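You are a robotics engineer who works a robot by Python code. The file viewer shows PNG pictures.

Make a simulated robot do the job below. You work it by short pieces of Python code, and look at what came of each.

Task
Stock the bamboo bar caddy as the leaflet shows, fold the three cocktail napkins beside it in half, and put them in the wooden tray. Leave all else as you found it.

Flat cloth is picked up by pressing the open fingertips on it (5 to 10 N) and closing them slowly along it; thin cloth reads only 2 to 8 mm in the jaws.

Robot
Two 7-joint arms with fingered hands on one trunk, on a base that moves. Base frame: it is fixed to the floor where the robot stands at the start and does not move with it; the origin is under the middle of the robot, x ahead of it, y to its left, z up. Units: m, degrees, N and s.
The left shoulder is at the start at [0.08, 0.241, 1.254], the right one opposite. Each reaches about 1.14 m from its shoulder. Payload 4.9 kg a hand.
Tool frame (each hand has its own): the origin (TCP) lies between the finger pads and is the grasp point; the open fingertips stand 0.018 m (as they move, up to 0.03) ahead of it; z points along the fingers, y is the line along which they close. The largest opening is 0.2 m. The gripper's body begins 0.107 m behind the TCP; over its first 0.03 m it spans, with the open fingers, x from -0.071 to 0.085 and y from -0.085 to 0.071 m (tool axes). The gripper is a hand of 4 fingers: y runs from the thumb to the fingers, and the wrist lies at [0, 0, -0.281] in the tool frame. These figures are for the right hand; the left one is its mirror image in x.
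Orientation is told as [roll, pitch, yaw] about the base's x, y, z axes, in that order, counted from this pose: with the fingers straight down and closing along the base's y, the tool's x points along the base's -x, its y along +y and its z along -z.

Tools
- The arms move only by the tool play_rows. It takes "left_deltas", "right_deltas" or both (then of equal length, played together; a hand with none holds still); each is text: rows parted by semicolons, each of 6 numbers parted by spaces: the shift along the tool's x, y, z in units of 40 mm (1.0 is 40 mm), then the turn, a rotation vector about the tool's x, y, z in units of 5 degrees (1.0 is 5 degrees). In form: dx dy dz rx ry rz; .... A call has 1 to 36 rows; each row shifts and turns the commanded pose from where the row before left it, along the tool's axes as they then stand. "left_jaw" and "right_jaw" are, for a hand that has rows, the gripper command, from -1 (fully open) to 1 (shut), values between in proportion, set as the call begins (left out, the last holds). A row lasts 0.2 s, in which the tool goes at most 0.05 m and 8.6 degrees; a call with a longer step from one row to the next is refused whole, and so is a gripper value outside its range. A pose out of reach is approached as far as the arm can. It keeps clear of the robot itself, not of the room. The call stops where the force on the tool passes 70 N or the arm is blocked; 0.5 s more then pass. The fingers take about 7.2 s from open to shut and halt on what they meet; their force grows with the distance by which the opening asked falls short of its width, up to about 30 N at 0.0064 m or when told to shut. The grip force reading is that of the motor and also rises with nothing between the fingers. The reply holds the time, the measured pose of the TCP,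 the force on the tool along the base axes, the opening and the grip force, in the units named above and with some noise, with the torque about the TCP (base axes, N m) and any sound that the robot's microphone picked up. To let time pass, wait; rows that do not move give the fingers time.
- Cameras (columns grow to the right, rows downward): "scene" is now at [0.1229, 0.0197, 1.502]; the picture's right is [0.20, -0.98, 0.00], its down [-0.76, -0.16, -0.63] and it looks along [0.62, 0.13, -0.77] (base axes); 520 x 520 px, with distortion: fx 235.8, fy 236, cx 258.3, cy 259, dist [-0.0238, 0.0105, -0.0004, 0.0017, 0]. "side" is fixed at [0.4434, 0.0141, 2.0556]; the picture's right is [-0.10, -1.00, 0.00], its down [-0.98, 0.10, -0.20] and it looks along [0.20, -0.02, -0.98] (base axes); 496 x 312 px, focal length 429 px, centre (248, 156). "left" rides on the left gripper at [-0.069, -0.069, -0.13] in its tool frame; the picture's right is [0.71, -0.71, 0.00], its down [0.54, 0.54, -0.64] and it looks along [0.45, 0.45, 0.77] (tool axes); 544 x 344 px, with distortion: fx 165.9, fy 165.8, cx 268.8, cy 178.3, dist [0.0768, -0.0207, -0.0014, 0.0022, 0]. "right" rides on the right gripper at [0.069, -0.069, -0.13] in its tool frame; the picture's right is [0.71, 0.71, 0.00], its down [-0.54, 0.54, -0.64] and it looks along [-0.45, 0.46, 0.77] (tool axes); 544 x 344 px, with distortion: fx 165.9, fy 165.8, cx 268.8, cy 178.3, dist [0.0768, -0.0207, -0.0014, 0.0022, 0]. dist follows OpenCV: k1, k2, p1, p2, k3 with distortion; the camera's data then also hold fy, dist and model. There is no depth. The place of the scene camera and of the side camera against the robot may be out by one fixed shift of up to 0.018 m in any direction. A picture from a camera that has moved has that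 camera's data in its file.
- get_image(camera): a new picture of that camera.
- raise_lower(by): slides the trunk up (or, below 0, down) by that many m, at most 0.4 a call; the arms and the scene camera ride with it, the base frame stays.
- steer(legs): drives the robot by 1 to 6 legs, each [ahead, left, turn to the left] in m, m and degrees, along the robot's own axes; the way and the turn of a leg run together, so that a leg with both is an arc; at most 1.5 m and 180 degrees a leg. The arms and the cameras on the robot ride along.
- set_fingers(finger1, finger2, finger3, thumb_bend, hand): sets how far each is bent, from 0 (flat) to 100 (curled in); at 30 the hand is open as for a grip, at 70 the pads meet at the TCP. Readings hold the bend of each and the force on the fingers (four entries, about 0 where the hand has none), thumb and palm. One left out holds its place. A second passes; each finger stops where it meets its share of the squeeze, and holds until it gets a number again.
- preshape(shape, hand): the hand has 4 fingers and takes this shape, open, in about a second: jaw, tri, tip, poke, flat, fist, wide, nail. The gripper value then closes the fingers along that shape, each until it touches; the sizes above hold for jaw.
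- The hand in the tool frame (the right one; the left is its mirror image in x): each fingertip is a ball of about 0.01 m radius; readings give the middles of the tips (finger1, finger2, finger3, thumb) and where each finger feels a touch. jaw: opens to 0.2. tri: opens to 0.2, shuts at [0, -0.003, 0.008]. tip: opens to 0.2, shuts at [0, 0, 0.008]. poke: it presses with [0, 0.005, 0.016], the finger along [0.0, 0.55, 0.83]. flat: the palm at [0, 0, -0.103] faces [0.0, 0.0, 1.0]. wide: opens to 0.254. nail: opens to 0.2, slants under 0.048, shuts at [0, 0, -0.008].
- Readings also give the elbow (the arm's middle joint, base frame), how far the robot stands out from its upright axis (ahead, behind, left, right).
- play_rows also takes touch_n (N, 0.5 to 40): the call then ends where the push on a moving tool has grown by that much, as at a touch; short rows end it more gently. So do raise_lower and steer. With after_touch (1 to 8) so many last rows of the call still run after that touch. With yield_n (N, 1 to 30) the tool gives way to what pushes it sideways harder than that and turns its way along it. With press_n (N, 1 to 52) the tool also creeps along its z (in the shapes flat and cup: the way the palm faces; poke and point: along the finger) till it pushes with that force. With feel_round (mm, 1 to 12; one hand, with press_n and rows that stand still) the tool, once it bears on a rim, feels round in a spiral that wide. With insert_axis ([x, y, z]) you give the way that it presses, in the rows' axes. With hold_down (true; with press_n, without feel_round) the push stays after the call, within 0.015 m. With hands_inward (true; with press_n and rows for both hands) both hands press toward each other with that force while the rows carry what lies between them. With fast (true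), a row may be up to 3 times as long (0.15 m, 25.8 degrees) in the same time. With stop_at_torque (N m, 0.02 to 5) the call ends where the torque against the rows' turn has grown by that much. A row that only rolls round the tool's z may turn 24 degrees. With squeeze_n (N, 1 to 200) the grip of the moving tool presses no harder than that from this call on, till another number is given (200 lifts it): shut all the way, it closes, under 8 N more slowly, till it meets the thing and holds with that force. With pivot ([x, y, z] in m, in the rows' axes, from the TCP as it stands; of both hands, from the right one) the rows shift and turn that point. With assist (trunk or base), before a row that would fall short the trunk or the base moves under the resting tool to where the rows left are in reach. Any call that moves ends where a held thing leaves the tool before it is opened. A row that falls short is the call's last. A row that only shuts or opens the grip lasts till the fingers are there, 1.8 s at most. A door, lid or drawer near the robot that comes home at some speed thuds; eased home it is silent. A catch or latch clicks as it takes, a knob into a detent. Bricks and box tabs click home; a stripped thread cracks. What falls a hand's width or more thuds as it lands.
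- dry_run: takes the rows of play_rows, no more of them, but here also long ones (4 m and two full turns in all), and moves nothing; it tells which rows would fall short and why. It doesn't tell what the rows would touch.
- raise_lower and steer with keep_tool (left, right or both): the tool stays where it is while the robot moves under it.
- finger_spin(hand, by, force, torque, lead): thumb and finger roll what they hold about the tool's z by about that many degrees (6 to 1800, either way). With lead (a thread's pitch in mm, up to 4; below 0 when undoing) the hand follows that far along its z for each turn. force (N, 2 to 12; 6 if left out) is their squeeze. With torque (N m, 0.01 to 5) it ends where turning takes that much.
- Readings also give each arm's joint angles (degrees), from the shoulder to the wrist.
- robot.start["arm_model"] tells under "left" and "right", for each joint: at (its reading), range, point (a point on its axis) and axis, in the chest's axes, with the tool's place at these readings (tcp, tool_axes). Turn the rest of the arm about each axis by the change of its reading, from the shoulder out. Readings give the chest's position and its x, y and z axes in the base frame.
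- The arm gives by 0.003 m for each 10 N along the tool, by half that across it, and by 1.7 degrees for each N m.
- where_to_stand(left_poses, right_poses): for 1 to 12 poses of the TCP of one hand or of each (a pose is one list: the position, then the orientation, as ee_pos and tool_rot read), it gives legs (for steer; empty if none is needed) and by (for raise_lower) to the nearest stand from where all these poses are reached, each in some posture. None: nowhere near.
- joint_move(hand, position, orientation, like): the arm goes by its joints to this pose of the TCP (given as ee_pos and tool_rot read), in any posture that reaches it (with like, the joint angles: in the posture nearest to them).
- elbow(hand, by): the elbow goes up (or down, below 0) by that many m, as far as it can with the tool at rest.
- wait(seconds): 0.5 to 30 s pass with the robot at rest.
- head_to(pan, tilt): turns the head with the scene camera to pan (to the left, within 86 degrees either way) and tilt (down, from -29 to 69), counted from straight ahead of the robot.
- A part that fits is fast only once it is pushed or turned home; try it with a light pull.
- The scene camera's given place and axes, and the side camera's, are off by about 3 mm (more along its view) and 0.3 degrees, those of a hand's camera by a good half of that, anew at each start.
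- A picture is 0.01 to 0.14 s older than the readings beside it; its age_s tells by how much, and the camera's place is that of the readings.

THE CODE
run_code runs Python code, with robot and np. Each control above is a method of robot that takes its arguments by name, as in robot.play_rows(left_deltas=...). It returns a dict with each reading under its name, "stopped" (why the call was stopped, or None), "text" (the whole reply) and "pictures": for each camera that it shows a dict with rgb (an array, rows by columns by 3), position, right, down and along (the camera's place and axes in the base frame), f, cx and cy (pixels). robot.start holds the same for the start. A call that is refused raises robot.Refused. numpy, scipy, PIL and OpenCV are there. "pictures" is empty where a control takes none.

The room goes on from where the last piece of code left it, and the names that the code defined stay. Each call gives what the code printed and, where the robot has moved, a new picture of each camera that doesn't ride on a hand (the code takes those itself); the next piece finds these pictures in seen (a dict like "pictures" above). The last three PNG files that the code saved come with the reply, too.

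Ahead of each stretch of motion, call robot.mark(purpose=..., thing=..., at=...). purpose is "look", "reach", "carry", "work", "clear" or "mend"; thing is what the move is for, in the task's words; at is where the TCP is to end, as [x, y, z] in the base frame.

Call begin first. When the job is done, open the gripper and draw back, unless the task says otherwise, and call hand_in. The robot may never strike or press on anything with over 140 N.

Request:
begin()

```text
The code runs in /workdir/runs/start0.
time_s: 0.0
left_ee_pos: [0.6826, 0.3571, 1.1623]
left_tool_rot: [0.0, 0.1, 0.1]
left_wrist_force: [0.0, 0.0, 0.0]
left_moment: [0.0, 0.0, 0.0]
left_gripper_width: 0.2
left_grasp_force: 0.2
left_shape: jaw
left_bend: [30.0, 30.0, 30.0, 30.0]
left_finger forces: [0.0, 0.1, 0.0, 0.1, 0.0, 0.1]
left_fingertips: [[-0.1095, 0.0004, 0.0081], [-0.0002, 0.1101, 0.0082], [0.1096, 0.0002, 0.0077], [0.0003, -0.1094, 0.0076]]
left_joint angles: [58.5, 104.7, -79.6, 96.0, 105.8, -98.3, 130.1]
left_elbow: [0.34, 0.587, 1.375]
right_ee_pos: [0.3675, -0.4776, 1.1646]
right_tool_rot: [0.1, -0.1, 0.0]
right_wrist_force: [0.0, 0.0, 0.0]
right_moment: [0.0, 0.0, 0.0]
right_gripper_width: 0.2
right_grasp_force: 0.0
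right_shape: jaw
right_bend: [30.0, 30.0, 30.0, 30.0]
right_finger forces: [0.1, 0.1, 0.0, 0.0, 0.0, 0.1]
right_fingertips: [[0.109, 0.0001, 0.0082], [0.0002, 0.1093, 0.0083], [-0.1094, -0.0002, 0.0088], [-0.0001, -0.1098, 0.0084]]
right_joint angles: [-23.8, 100.2, 64.1, 133.6, -115.4, -101.2, 155.3]
right_elbow: [0.495, -0.099, 1.351]
trunk travel left (down, up): [-0.272, 0.568]
robot x, y, heading: [0.0008, 0.0015, -0.1]
stands out: [0.8, 0.3, 0.67, 0.6]
chest position: [0.0056, 0.0014, 1.2537]
chest axes: [[1.0, 0.0001, -0.0045], [-0.0001, 1.0, -0.0012], [0.0045, 0.0012, 1.0]]
head pan, tilt: [11.8, 50.4]
at 0 s; pictures: scene, side
```

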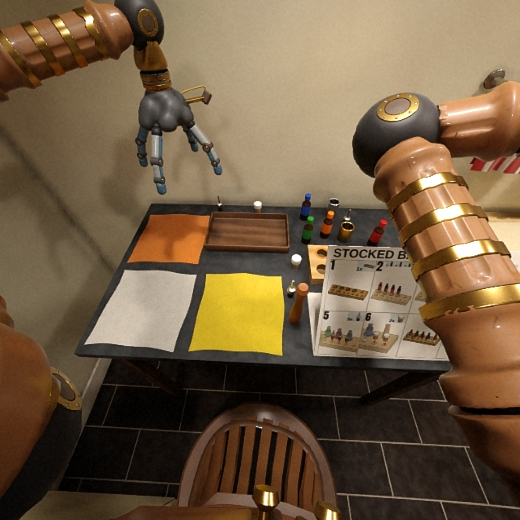

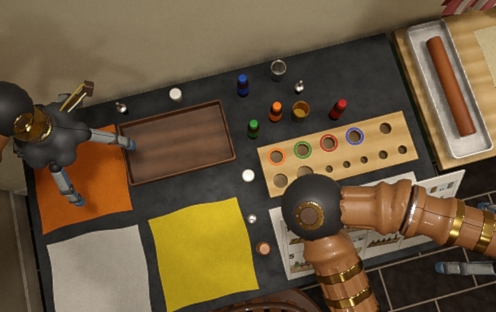

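```python
from PIL import Image
import cv2, json
print(robot.start.keys())
print(robot.start['arm_model'])
def save(p,name,s=2,crop=None):
    a=p['rgb'] if isinstance(p,dict) else p
    im=Image.fromarray(np.array(a).astype(np.uint8))
    if crop: im=im.crop(crop)
    im=im.resize((int(im.width*s),int(im.height*s)),Image.LANCZOS)
    im.save(name)
P={}
for c in ['scene','side','left','right']:
    r=robot.get_image(camera=c)
    P[c]=r['pictures'][c]
    print(c,{k:v for k,v in P[c].items() if k!='rgb'})
save(P['scene'],'scene.png',4,(250,170,520,400))
save(P['left'],'left.png',2)
save(P['right'],'right.png',2)
```

```text
dict_keys(['stopped', 'text', 'time_s', 'left_ee_pos', 'left_tool_rot', 'left_wrist_force', 'left_moment', 'left_gripper_width', 'left_grasp_force', 'left_shape', 'left_bend', 'left_finger forces', 'left_fingertips', 'left_joint angles', 'left_elbow', 'right_ee_pos', 'right_tool_rot', 'right_wrist_force', 'right_moment', 'right_gripper_width', 'right_grasp_force', 'right_shape', 'right_bend', 'right_finger forces', 'right_fingertips', 'right_joint angles', 'right_elbow', 'trunk travel left (down, up)', 'robot x, y, heading', 'stands out', 'chest position', 'chest axes', 'head pan, tilt', 'pictures', 'arm_model'])
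{'left': {'at': [58.5, 104.72, -79.59, 96.05, 105.76, -98.32, 130.11], 'range': [[-107.0, 107.0], [-66.0, 124.0], [-147.0, 147.0], [2.0, 147.0], [-164.0, 164.0], [-115.0, 115.0], [-172.0, 172.0]], 'point': [[0.0739, 0.2394, 0.1111], [0.0744, 0.2395, 0.0008], [0.142, 0.3501, 0.0353], [0.3336, 0.5853, 0.1232], [0.4578, 0.5326, 0.1543], [0.6701, 0.3538, 0.1963], [0.6706, 0.354, 0.1263]], 'axis': [[-0.0045, -0.0012, 1.0], [0.8527, -0.5225, 0.0032], [-0.5042, -0.8244, -0.2573], [0.2888, 0.1198, -0.9499], [-0.7563, 0.6369, -0.1496], [-0.6435, -0.7655, -0.0063], [-0.0078, -0.0017, 1.0]], 'slides': [False, False, False, False, False, False, False], 'tcp': [0.6722, 0.3543, -0.0844], 'tool_axes': [[-1.0, -0.001, -0.0078], [-0.001, 1.0, 0.0017], [0.0078, 0.0017, -1.0]]}, 'right': {'at': [-23.76, 100.25, 64.12, 133.6, -115.43, -101.17, 155.35], 'range': [[-107.0, 107.0], [-66.0, 124.0], [-147.0, 147.0], [2.0, 147.0], [-164.0, 164.0], [-115.0, 115.0], [-172.0, 172.0]], 'point': [[0.0739, -0.2425, 0.1105], [0.0744, -0.2424, 0.0002], [0.1951, -0.1892, 0.0247], [0.4888, -0.1006, 0.0995], [0.4698, -0.2311, 0.1418], [0.3544, -0.4816, 0.1938], [0.3551, -0.4813, 0.1238]], 'axis': [[0.0045, 0.0012, -1.0], [0.4029, -0.9153, 0.0007], [0.8999, 0.3962, 0.1823], [0.3262, -0.334, -0.8843], [-0.411, -0.8926, 0.1855], [-0.9089, 0.417, -0.0072], [0.01, 0.0046, -0.9999]], 'slides': [False, False, False, False, False, False, False], 'tcp': [0.3572, -0.4803, -0.0869], 'tool_axes': [[-1.0, -0.0001, -0.01], [-0.0002, 1.0, 0.0046], [0.01, 0.0046, -0.9999]]}}
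scene {'position': array([0.1229, 0.0197, 1.502 ]), 'right': array([ 2.04e-01, -9.79e-01,  2.00e-04]), 'down': array([-0.7573, -0.158 , -0.6336]), 'along': array([ 0.6203,  0.1291, -0.7736]), 'f': 235.8, 'cx': 258.3, 'cy': 259.0, 'fy': 236.0, 'dist': array([-0.0238,  0.0105, -0.0004,  0.0017,  0.    ]), 'model': 'radial', 'age_s': 0.024}
side {'position': array([0.4434, 0.0141, 2.0556]), 'right': array([-0.099 , -0.9951,  0.    ]), 'down': array([-0.9751,  0.097 , -0.1995]), 'along': array([ 0.1985, -0.0197, -0.9799]), 'f': 428.6, 'cx': 248.0, 'cy': 156.0, 'age_s': 0.099}
left {'position': array([0.7508, 0.287 , 1.2927]), 'right': array([-0.706 , -0.7082, -0.0009]), 'down': array([-0.5421,  0.5396,  0.6442]), 'along': array([-0.4558,  0.4553, -0.7649]), 'f': 165.9, 'cx': 268.8, 'cy': 178.3, 'fy': 165.8, 'dist': array([ 0.0768, -0.0207, -0.0014,  0.0022,  0.    ]), 'model': 'radial', 'age_s': 0.034}
right {'position': array([ 0.2985, -0.545 ,  1.2936]), 'right': array([-0.7075,  0.7068,  0.0022]), 'down': array([0.5404, 0.5388, 0.6462]), 'along': array([ 0.4556,  0.4583, -0.7631]), 'f': 165.9, 'cx': 268.8, 'cy': 178.3, 'fy': 165.8, 'dist': array([ 0.0768, -0.0207, -0.0014,  0.0022,  0.    ]), 'model': 'radial', 'age_s': 0.053}
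at 0 s; pictures: scene.png, left.png, right.png
```

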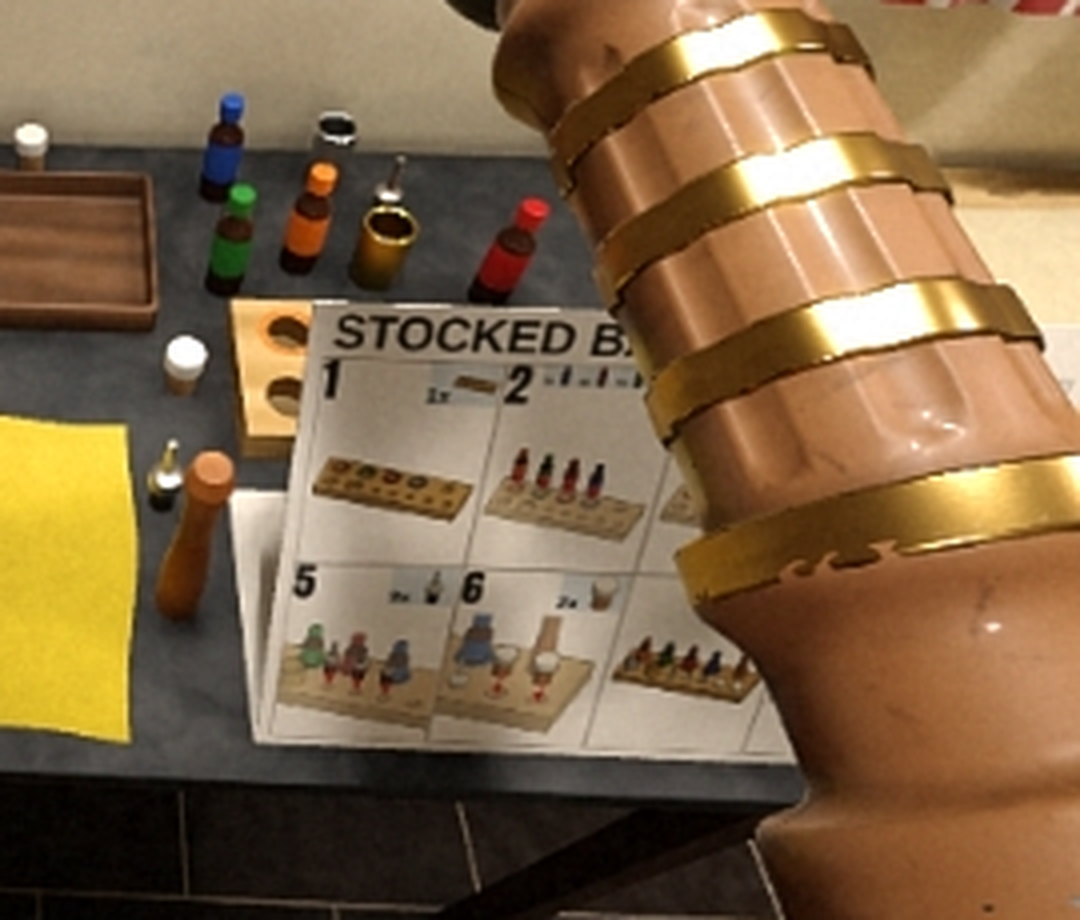

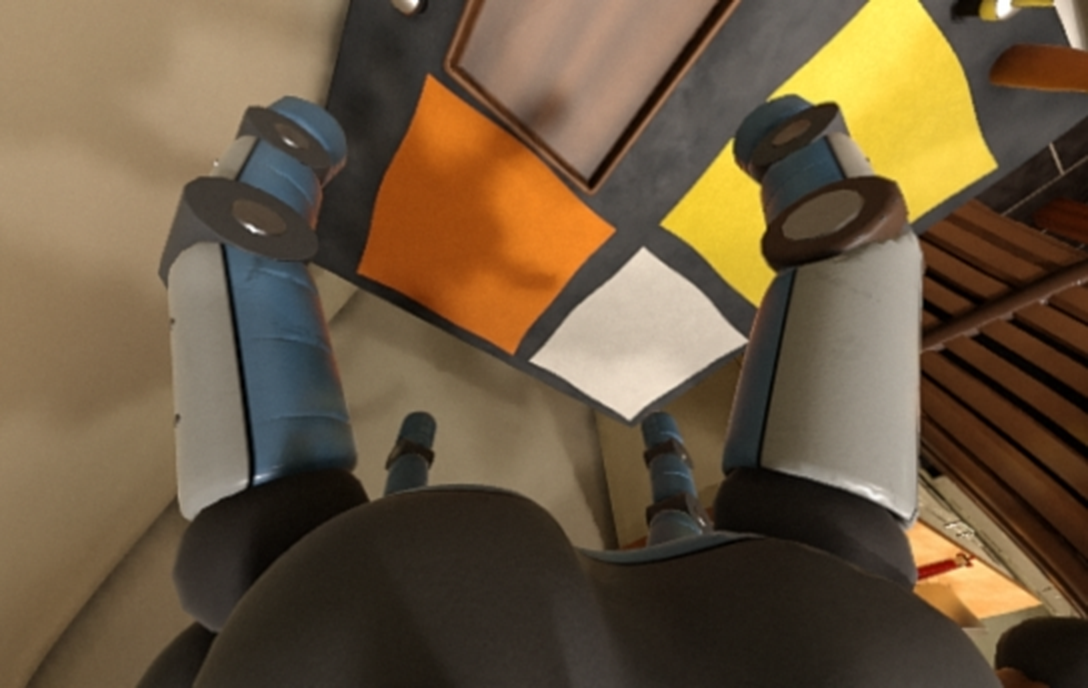

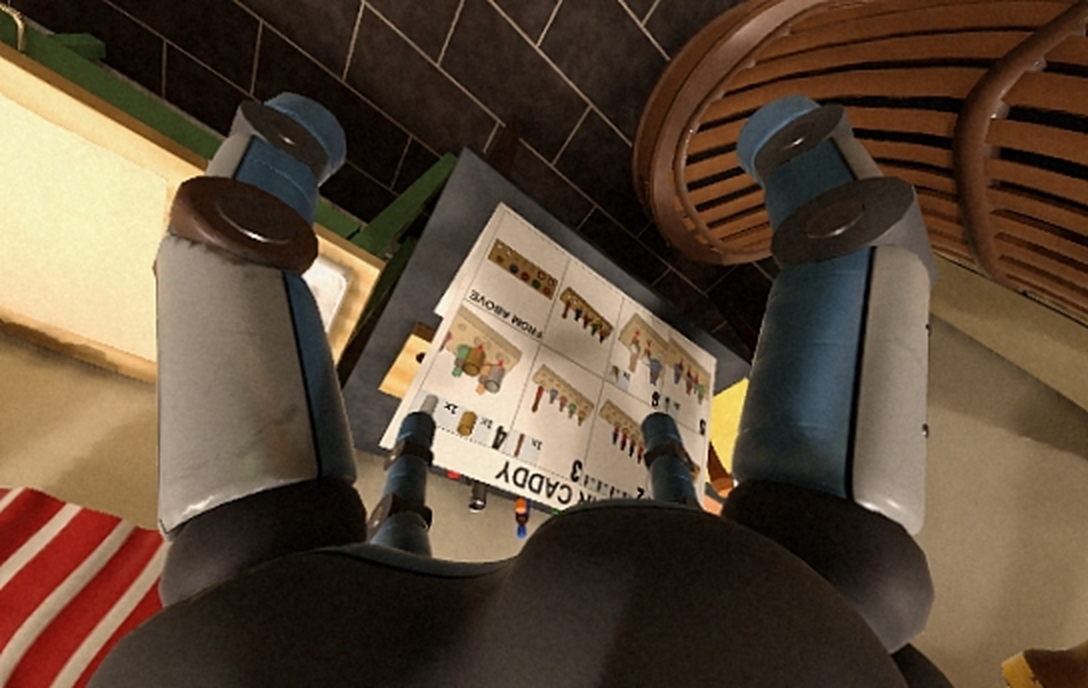

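```python
save(P['side'],'side.png',5,(200,20,470,290))
a=P['right']['rgb'][90:270,180:370]
im=Image.fromarray(a).resize((190*6,180*6),Image.LANCZOS).rotate(212,expand=False,resample=Image.BICUBIC)
im.save('right.png')
save(P['side'],'side2.png',5,(10,60,290,312))
```

```text
at 0 s; pictures: side.png, right.png, side2.png
```

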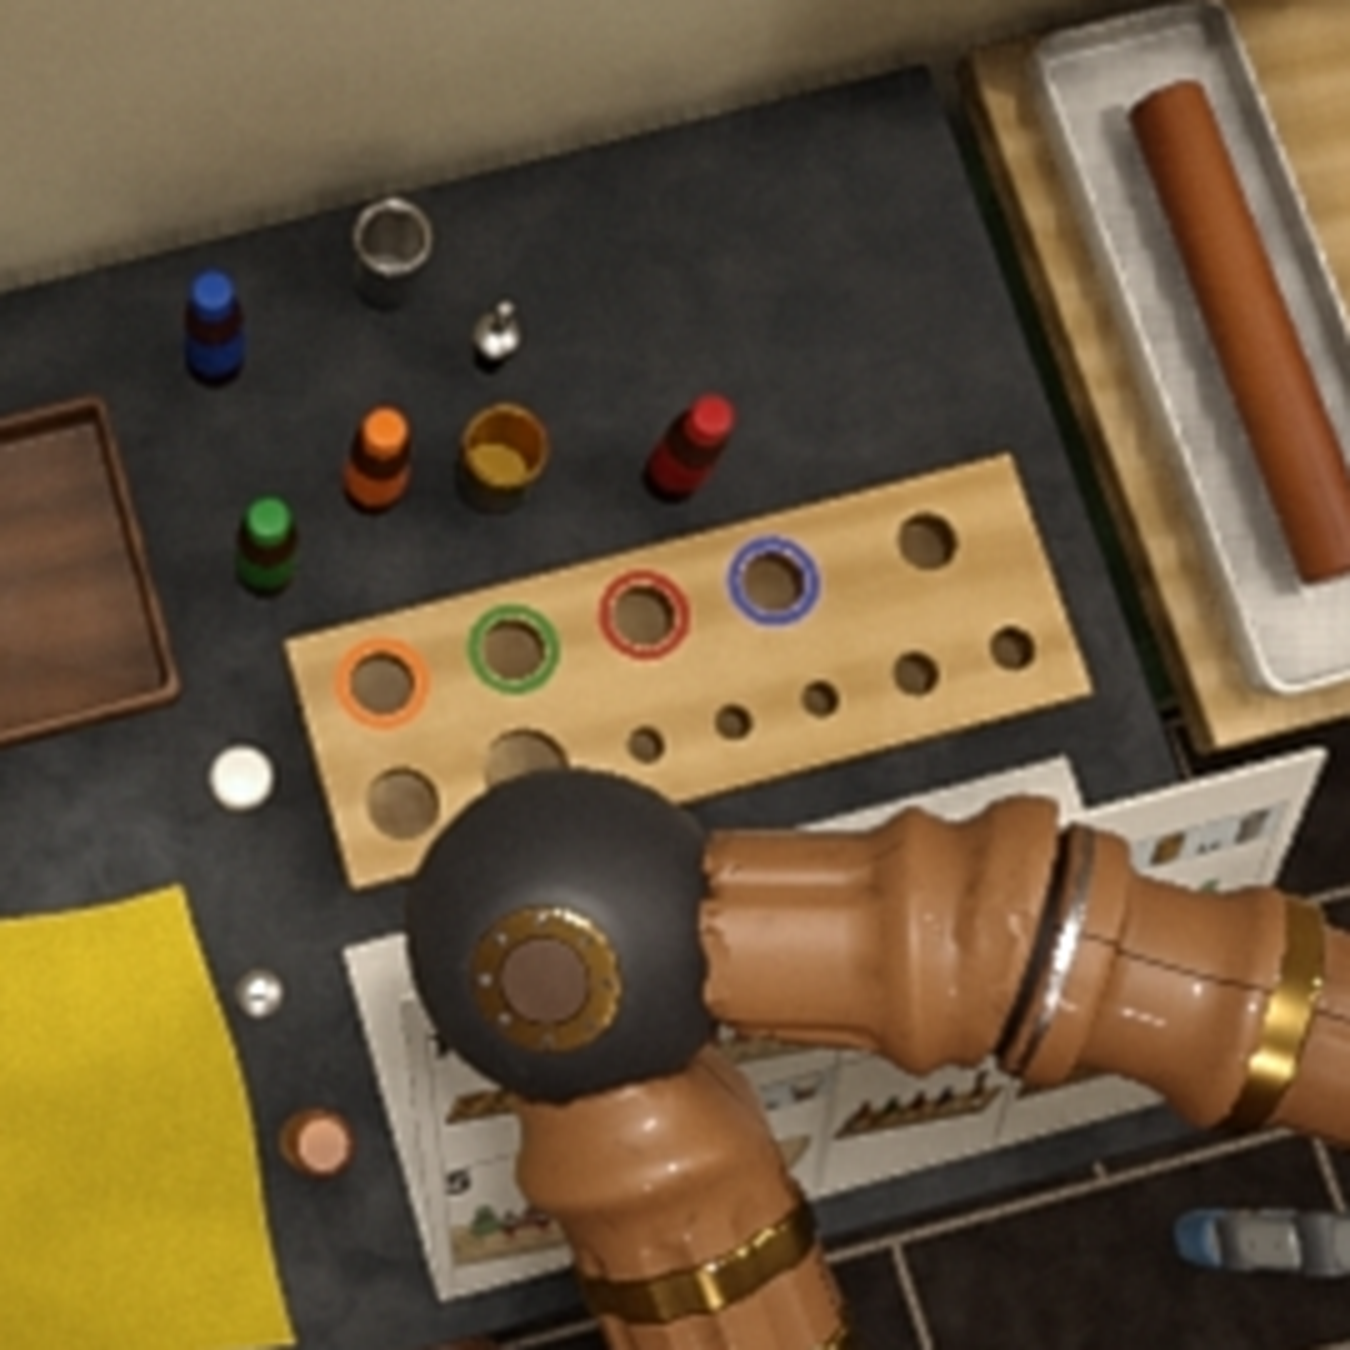

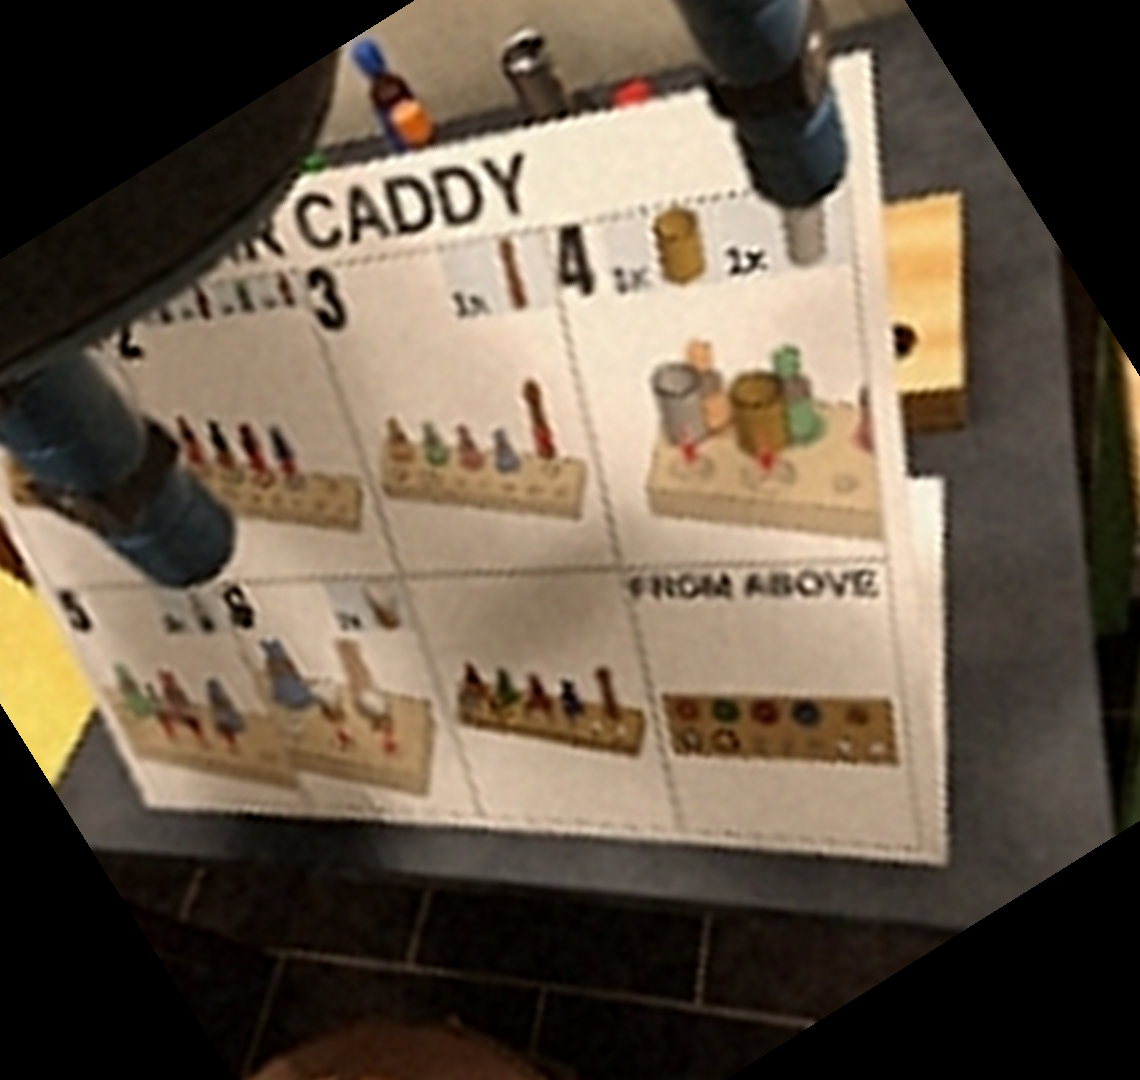

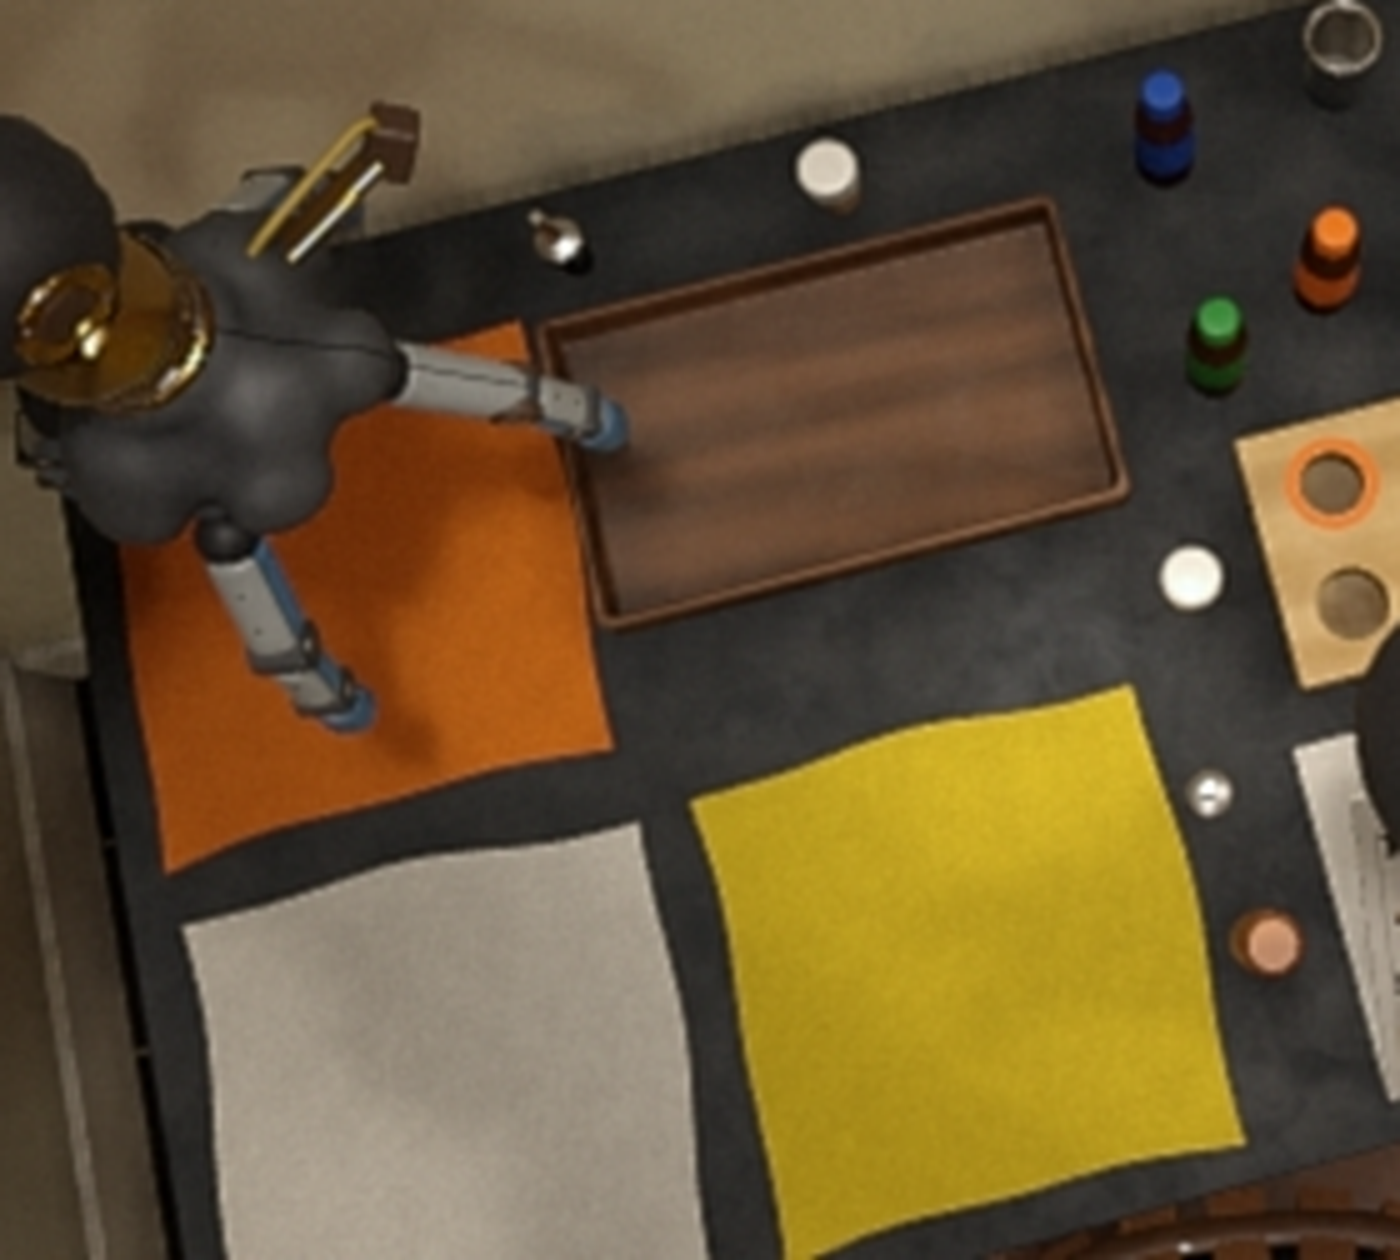

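```python
from scipy.spatial.transform import Rotation as Rot
from scipy.optimize import least_squares
np.set_printoptions(precision=4,suppress=True,linewidth=160)
def camR(p): 
    R=np.array([p['right'],p['down'],p['along']],float)
    U,_,Vt=np.linalg.svd(R); return U@Vt
def Kd(p):
    K=np.array([[p['f'],0,p['cx']],[0,p.get('fy',p['f']),p['cy']],[0,0,1.]])
    d=np.array(p.get('dist',np.zeros(5)),float)
    return K,d
def proj(p,X):
    X=np.atleast_2d(np.array(X,float)); K,d=Kd(p)
    Xc=(X-np.array(p['position']))@camR(p).T
    x=Xc[:,0]/Xc[:,2]; y=Xc[:,1]/Xc[:,2]; r2=x*x+y*y
    k=1+d[0]*r2+d[1]*r2**2+d[4]*r2**3
    xd=x*k+2*d[2]*x*y+d[3]*(r2+2*x*x); yd=y*k+d[2]*(r2+2*y*y)+2*d[3]*x*y
    uv=np.c_[K[0,0]*xd+K[0,2],K[1,1]*yd+K[1,2]]
    return uv[0] if len(uv)==1 else uv
def ray(p,uv):
    K,d=Kd(p)
    n=cv2.undistortPointsIter(np.array(uv,float).reshape(-1,1,2),K,d,None,None,(cv2.TERM_CRITERIA_COUNT|cv2.TERM_CRITERIA_EPS,100,1e-9)).reshape(-1,2)
    v=np.c_[n,np.ones(len(n))]@camR(p)
    v/=np.linalg.norm(v,axis=1)[:,None]
    return v[0] if len(v)==1 else v
def onz(p,uv,z):
    v=np.atleast_2d(ray(p,uv)); o=np.array(p['position'])
    X=o+v*((z-o[2])/v[:,2])[:,None]
    return X[0] if len(X)==1 else X
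def tri(obs):
    A=np.zeros((3,3));b=np.zeros(3)
    for p,uv in obs:
        v=ray(p,uv);M=np.eye(3)-np.outer(v,v);A+=M;b+=M@np.array(p['position'])
    X=np.linalg.solve(A,b)
    return X,[np.round(proj(p,X)-np.array(uv),1) for p,uv in obs]
def grid(p,name,crop,s,pts=None,step=10):
    im=Image.fromarray(p['rgb']).crop(crop); im=im.resize((im.width*s,im.height*s),Image.BICUBIC)
    a=np.array(im).copy()
    for u in range((crop[0]//step+1)*step,crop[2],step):
        x=int((u-crop[0]+.5)*s); cv2.line(a,(x,0),(x,8),(255,255,0),1)
        if u%(2*step)==0: cv2.putText(a,str(u),(x-12,22),0,.4,(0,255,255),1)
    for v in range((crop[1]//step+1)*step,crop[3],step):
        y=int((v-crop[1]+.5)*s); cv2.line(a,(0,y),(8,y),(255,255,0),1)
        if v%(2*step)==0: cv2.putText(a,str(v),(10,y+4),0,.4,(0,255,255),1)
    if pts is not None:
        for uv in np.atleast_2d(pts):
            cv2.circle(a,(int((uv[0]-crop[0]+.5)*s),int((uv[1]-crop[1]+.5)*s)),2,(0,255,0),-1)
    Image.fromarray(a).save(name)
# average several still frames to lower the grain
def avg(c,n=6):
    ps=[robot.get_image(camera=c)['pictures'][c] for i in range(n)]
    p=dict(ps[0]); p['rgb']=np.clip(np.mean([q['rgb'].astype(float) for q in ps],0)+.5,0,255).astype(np.uint8); return p
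P0={c:avg(c) for c in ['scene','side','left','right']}
grid(P0['scene'],'a.png',(70,180,340,370),5)
grid(P0['left'],'b.png',(150,0,544,230),4)
print(robot.get_image(camera='scene')['text'])
```

```text
taken
at 0 s; pictures: a.png, b.png
```

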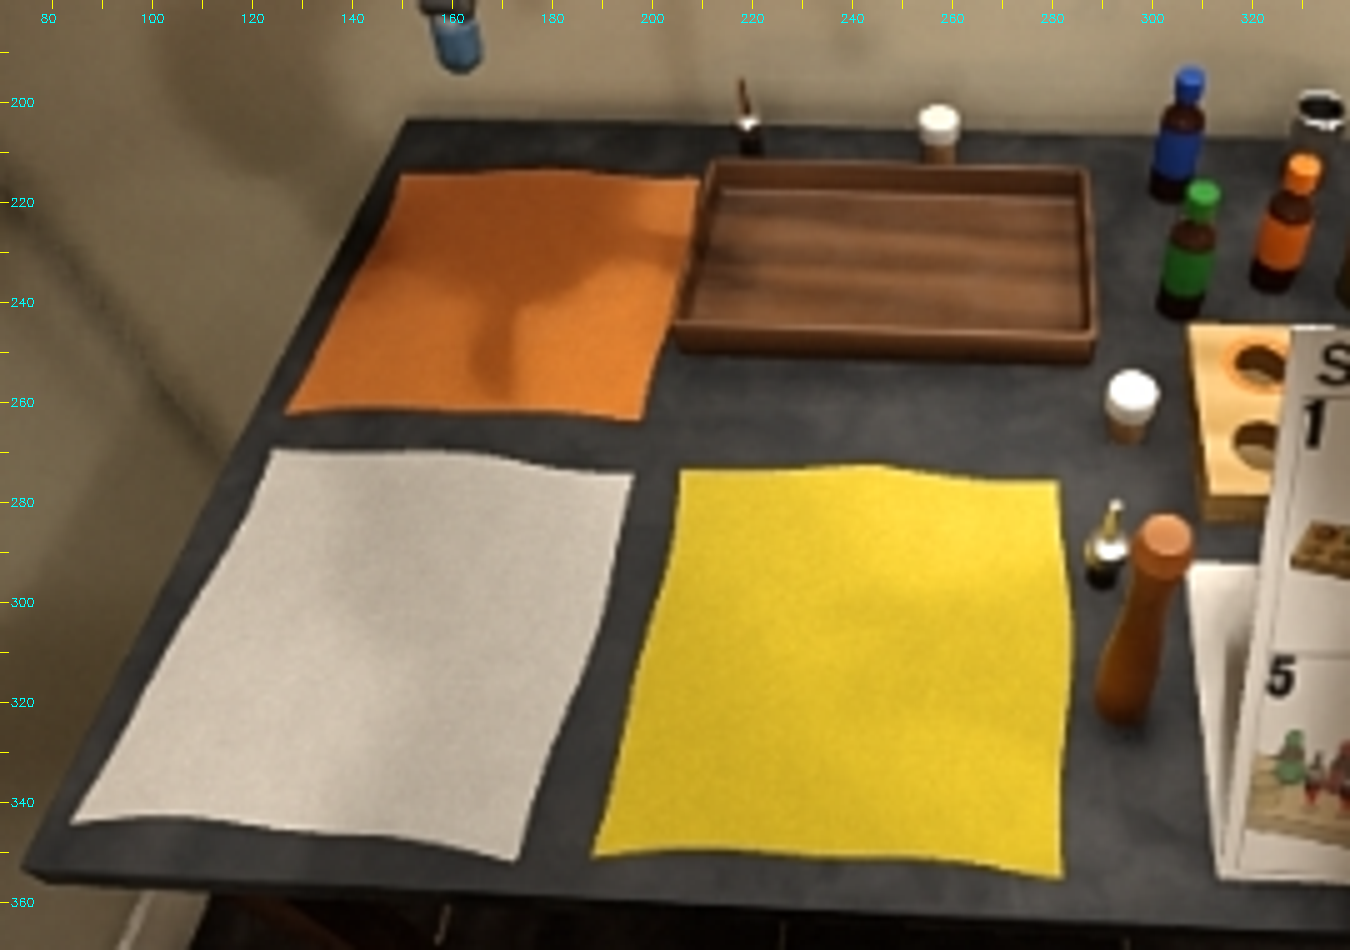

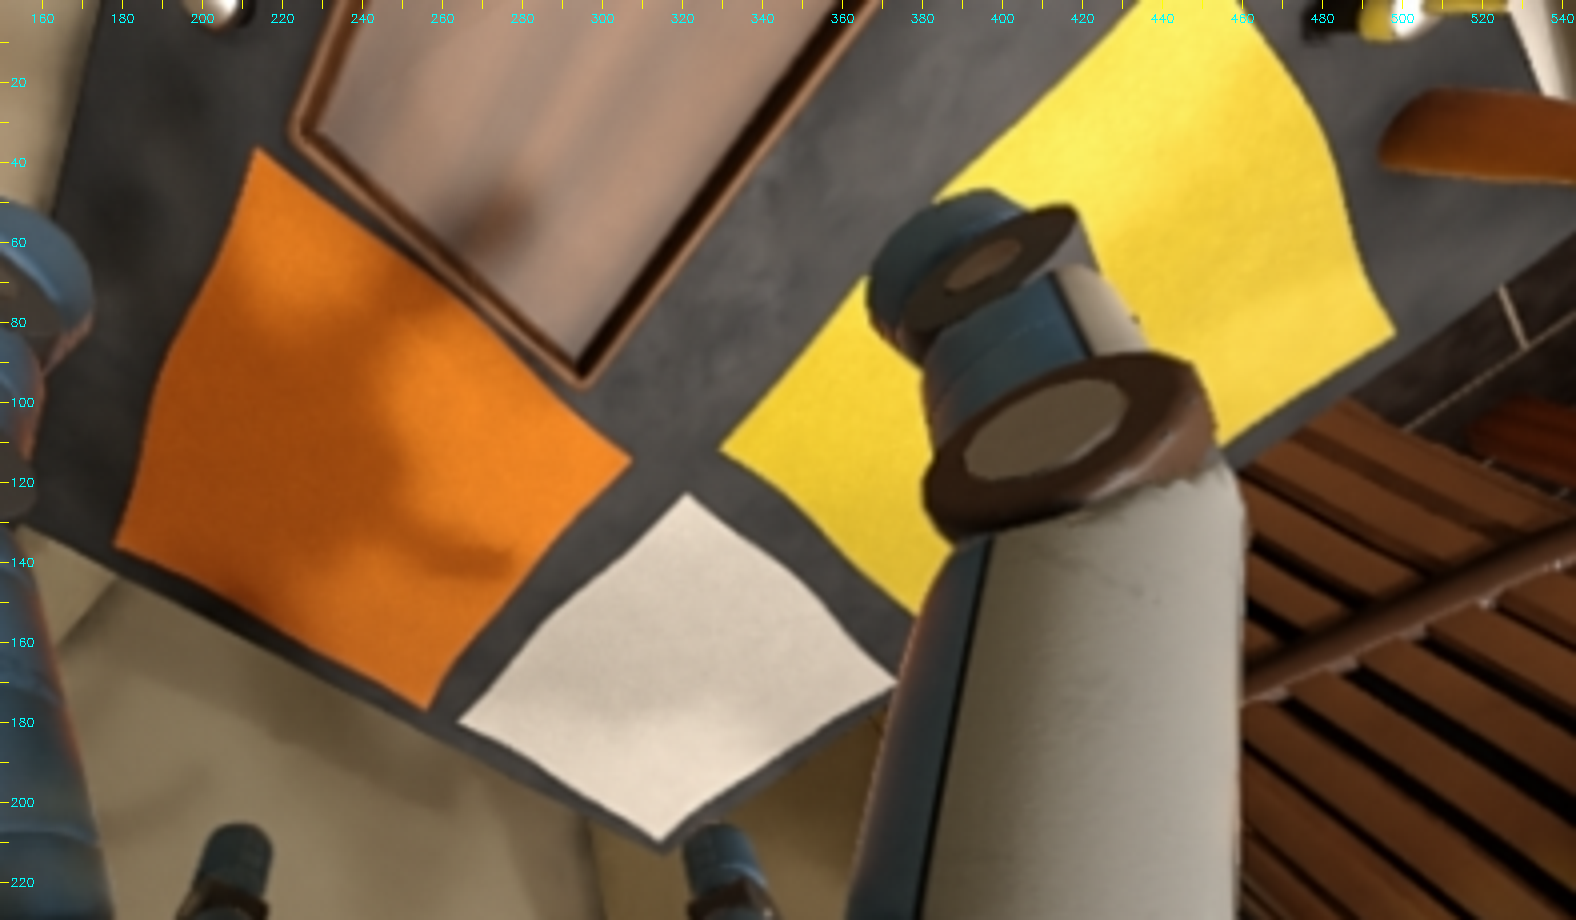

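```python
def Z(crop,s): return lambda x,y:(crop[0]+x/s-.5,crop[1]+y/s-.5)
zs=Z((70,180),5); zl=Z((150,0),4); zd=Z((10,60),5)
obs={
'oFL':{'scene':zs(400,175),'left':zl(114,545)},
'oFR':{'scene':zs(699,181),'left':zl(257,147),'side':zd(521,321)},
'oNR':{'scene':zs(641,420),'left':zl(633,459),'side':zd(614,749)},
'oNL':{'scene':zs(284,414),'left':zl(427,711),'side':zd(166,875)},
'wFL':{'scene':zs(271,450),'left':zl(456,721),'side':zd(183,927)},
'wFR':{'scene':zs(634,476),'left':zl(687,492),'side':zd(640,821)},
'wNL':{'scene':zs(69,824),'left':zl(660,843)},
'yFL':{'scene':zs(680,470),'left':zl(719,449),'side':zd(690,802)},
'yFR':{'scene':zs(1059,482),'side':zd(1132,684)},
'yNR':{'scene':zs(1064,879),'left':zl(1397,332),'side':zd(1246,1144)},
}
for k,o in obs.items():
    print(k,tri([(P0[c],uv) for c,uv in o.items()]))
print()
for k,o in obs.items():
    if 'side' in o: print(k,tri([(P0[c],uv) for c,uv in o.items() if c!='left']))
grid(P0['right'],'a.png',(170,60,390,280),6)
grid(P0['side'],'b.png',(220,40,480,300),5)
grid(P0['scene'],'c.png',(280,180,470,380),6)
```

```text
oFL (array([0.7776, 0.6175, 0.8611]), [array([0.8, 0.4]), array([-0.6,  1.1])])
oFR (array([0.8192, 0.368 , 0.8638]), [array([0.8, 0.1]), array([0.6, 1.6]), array([-0.7, -0.4])])
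oNR (array([0.5712, 0.3253, 0.8614]), [array([0.5, 0.7]), array([0.4, 1.3]), array([-0.4, -1.5])])
oNL (array([0.5249, 0.5723, 0.862 ]), [array([0.6, 0.6]), array([0.1, 0.7]), array([-0.3, -0.9])])
wFL (array([0.4967, 0.566 , 0.8578]), [array([0.9, 0.8]), array([0.2, 0.9]), array([-0.6, -1.1])])
wFR (array([0.5285, 0.3137, 0.8585]), [array([0.7, 0.5]), array([0., 1.]), array([-0.5, -0.8])])
wNL (array([0.2432, 0.5344, 0.8602]), [array([0.5, 0.1]), array([-0.1,  0.3])])
yFL (array([0.5376, 0.2849, 0.8601]), [array([0.5, 0.7]), array([0.2, 1.3]), array([-0.3, -1.3])])
yFR (array([0.5732, 0.0358, 0.8726]), [array([0.3, 0.1]), array([-0.4,  0. ])])
yNR (array([ 0.3269, -0.0032,  0.857 ]), [array([0.2, 1. ]), array([-0.1,  1.3]), array([-0. , -1.7])])

oFR (array([0.8161, 0.3673, 0.8669]), [array([0.6, 0. ]), array([-0.8,  0.3])])
oNR (array([0.5655, 0.3217, 0.8735]), [array([0.2, 0. ]), array([-0.2,  0.1])])
oNL (array([0.5217, 0.5679, 0.8706]), [array([ 0.1, -0. ]), array([-0.1,  0.1])])
wFL (array([0.4927, 0.5598, 0.8695]), [array([ 0.3, -0. ]), array([-0.3,  0.2])])
wFR (array([0.5253, 0.3119, 0.8661]), [array([ 0.4, -0. ]), array([-0.5,  0.2])])
yFL (array([0.5328, 0.2823, 0.8712]), [array([0.2, 0. ]), array([-0.2,  0.1])])
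yFR (array([0.5732, 0.0358, 0.8726]), [array([0.3, 0.1]), array([-0.4,  0. ])])
yNR (array([ 0.3243, -0.0022,  0.8731]), [array([0.1, 0. ]), array([-0.1,  0. ])])
at 0 s; pictures: a.png, b.png, c.png
```

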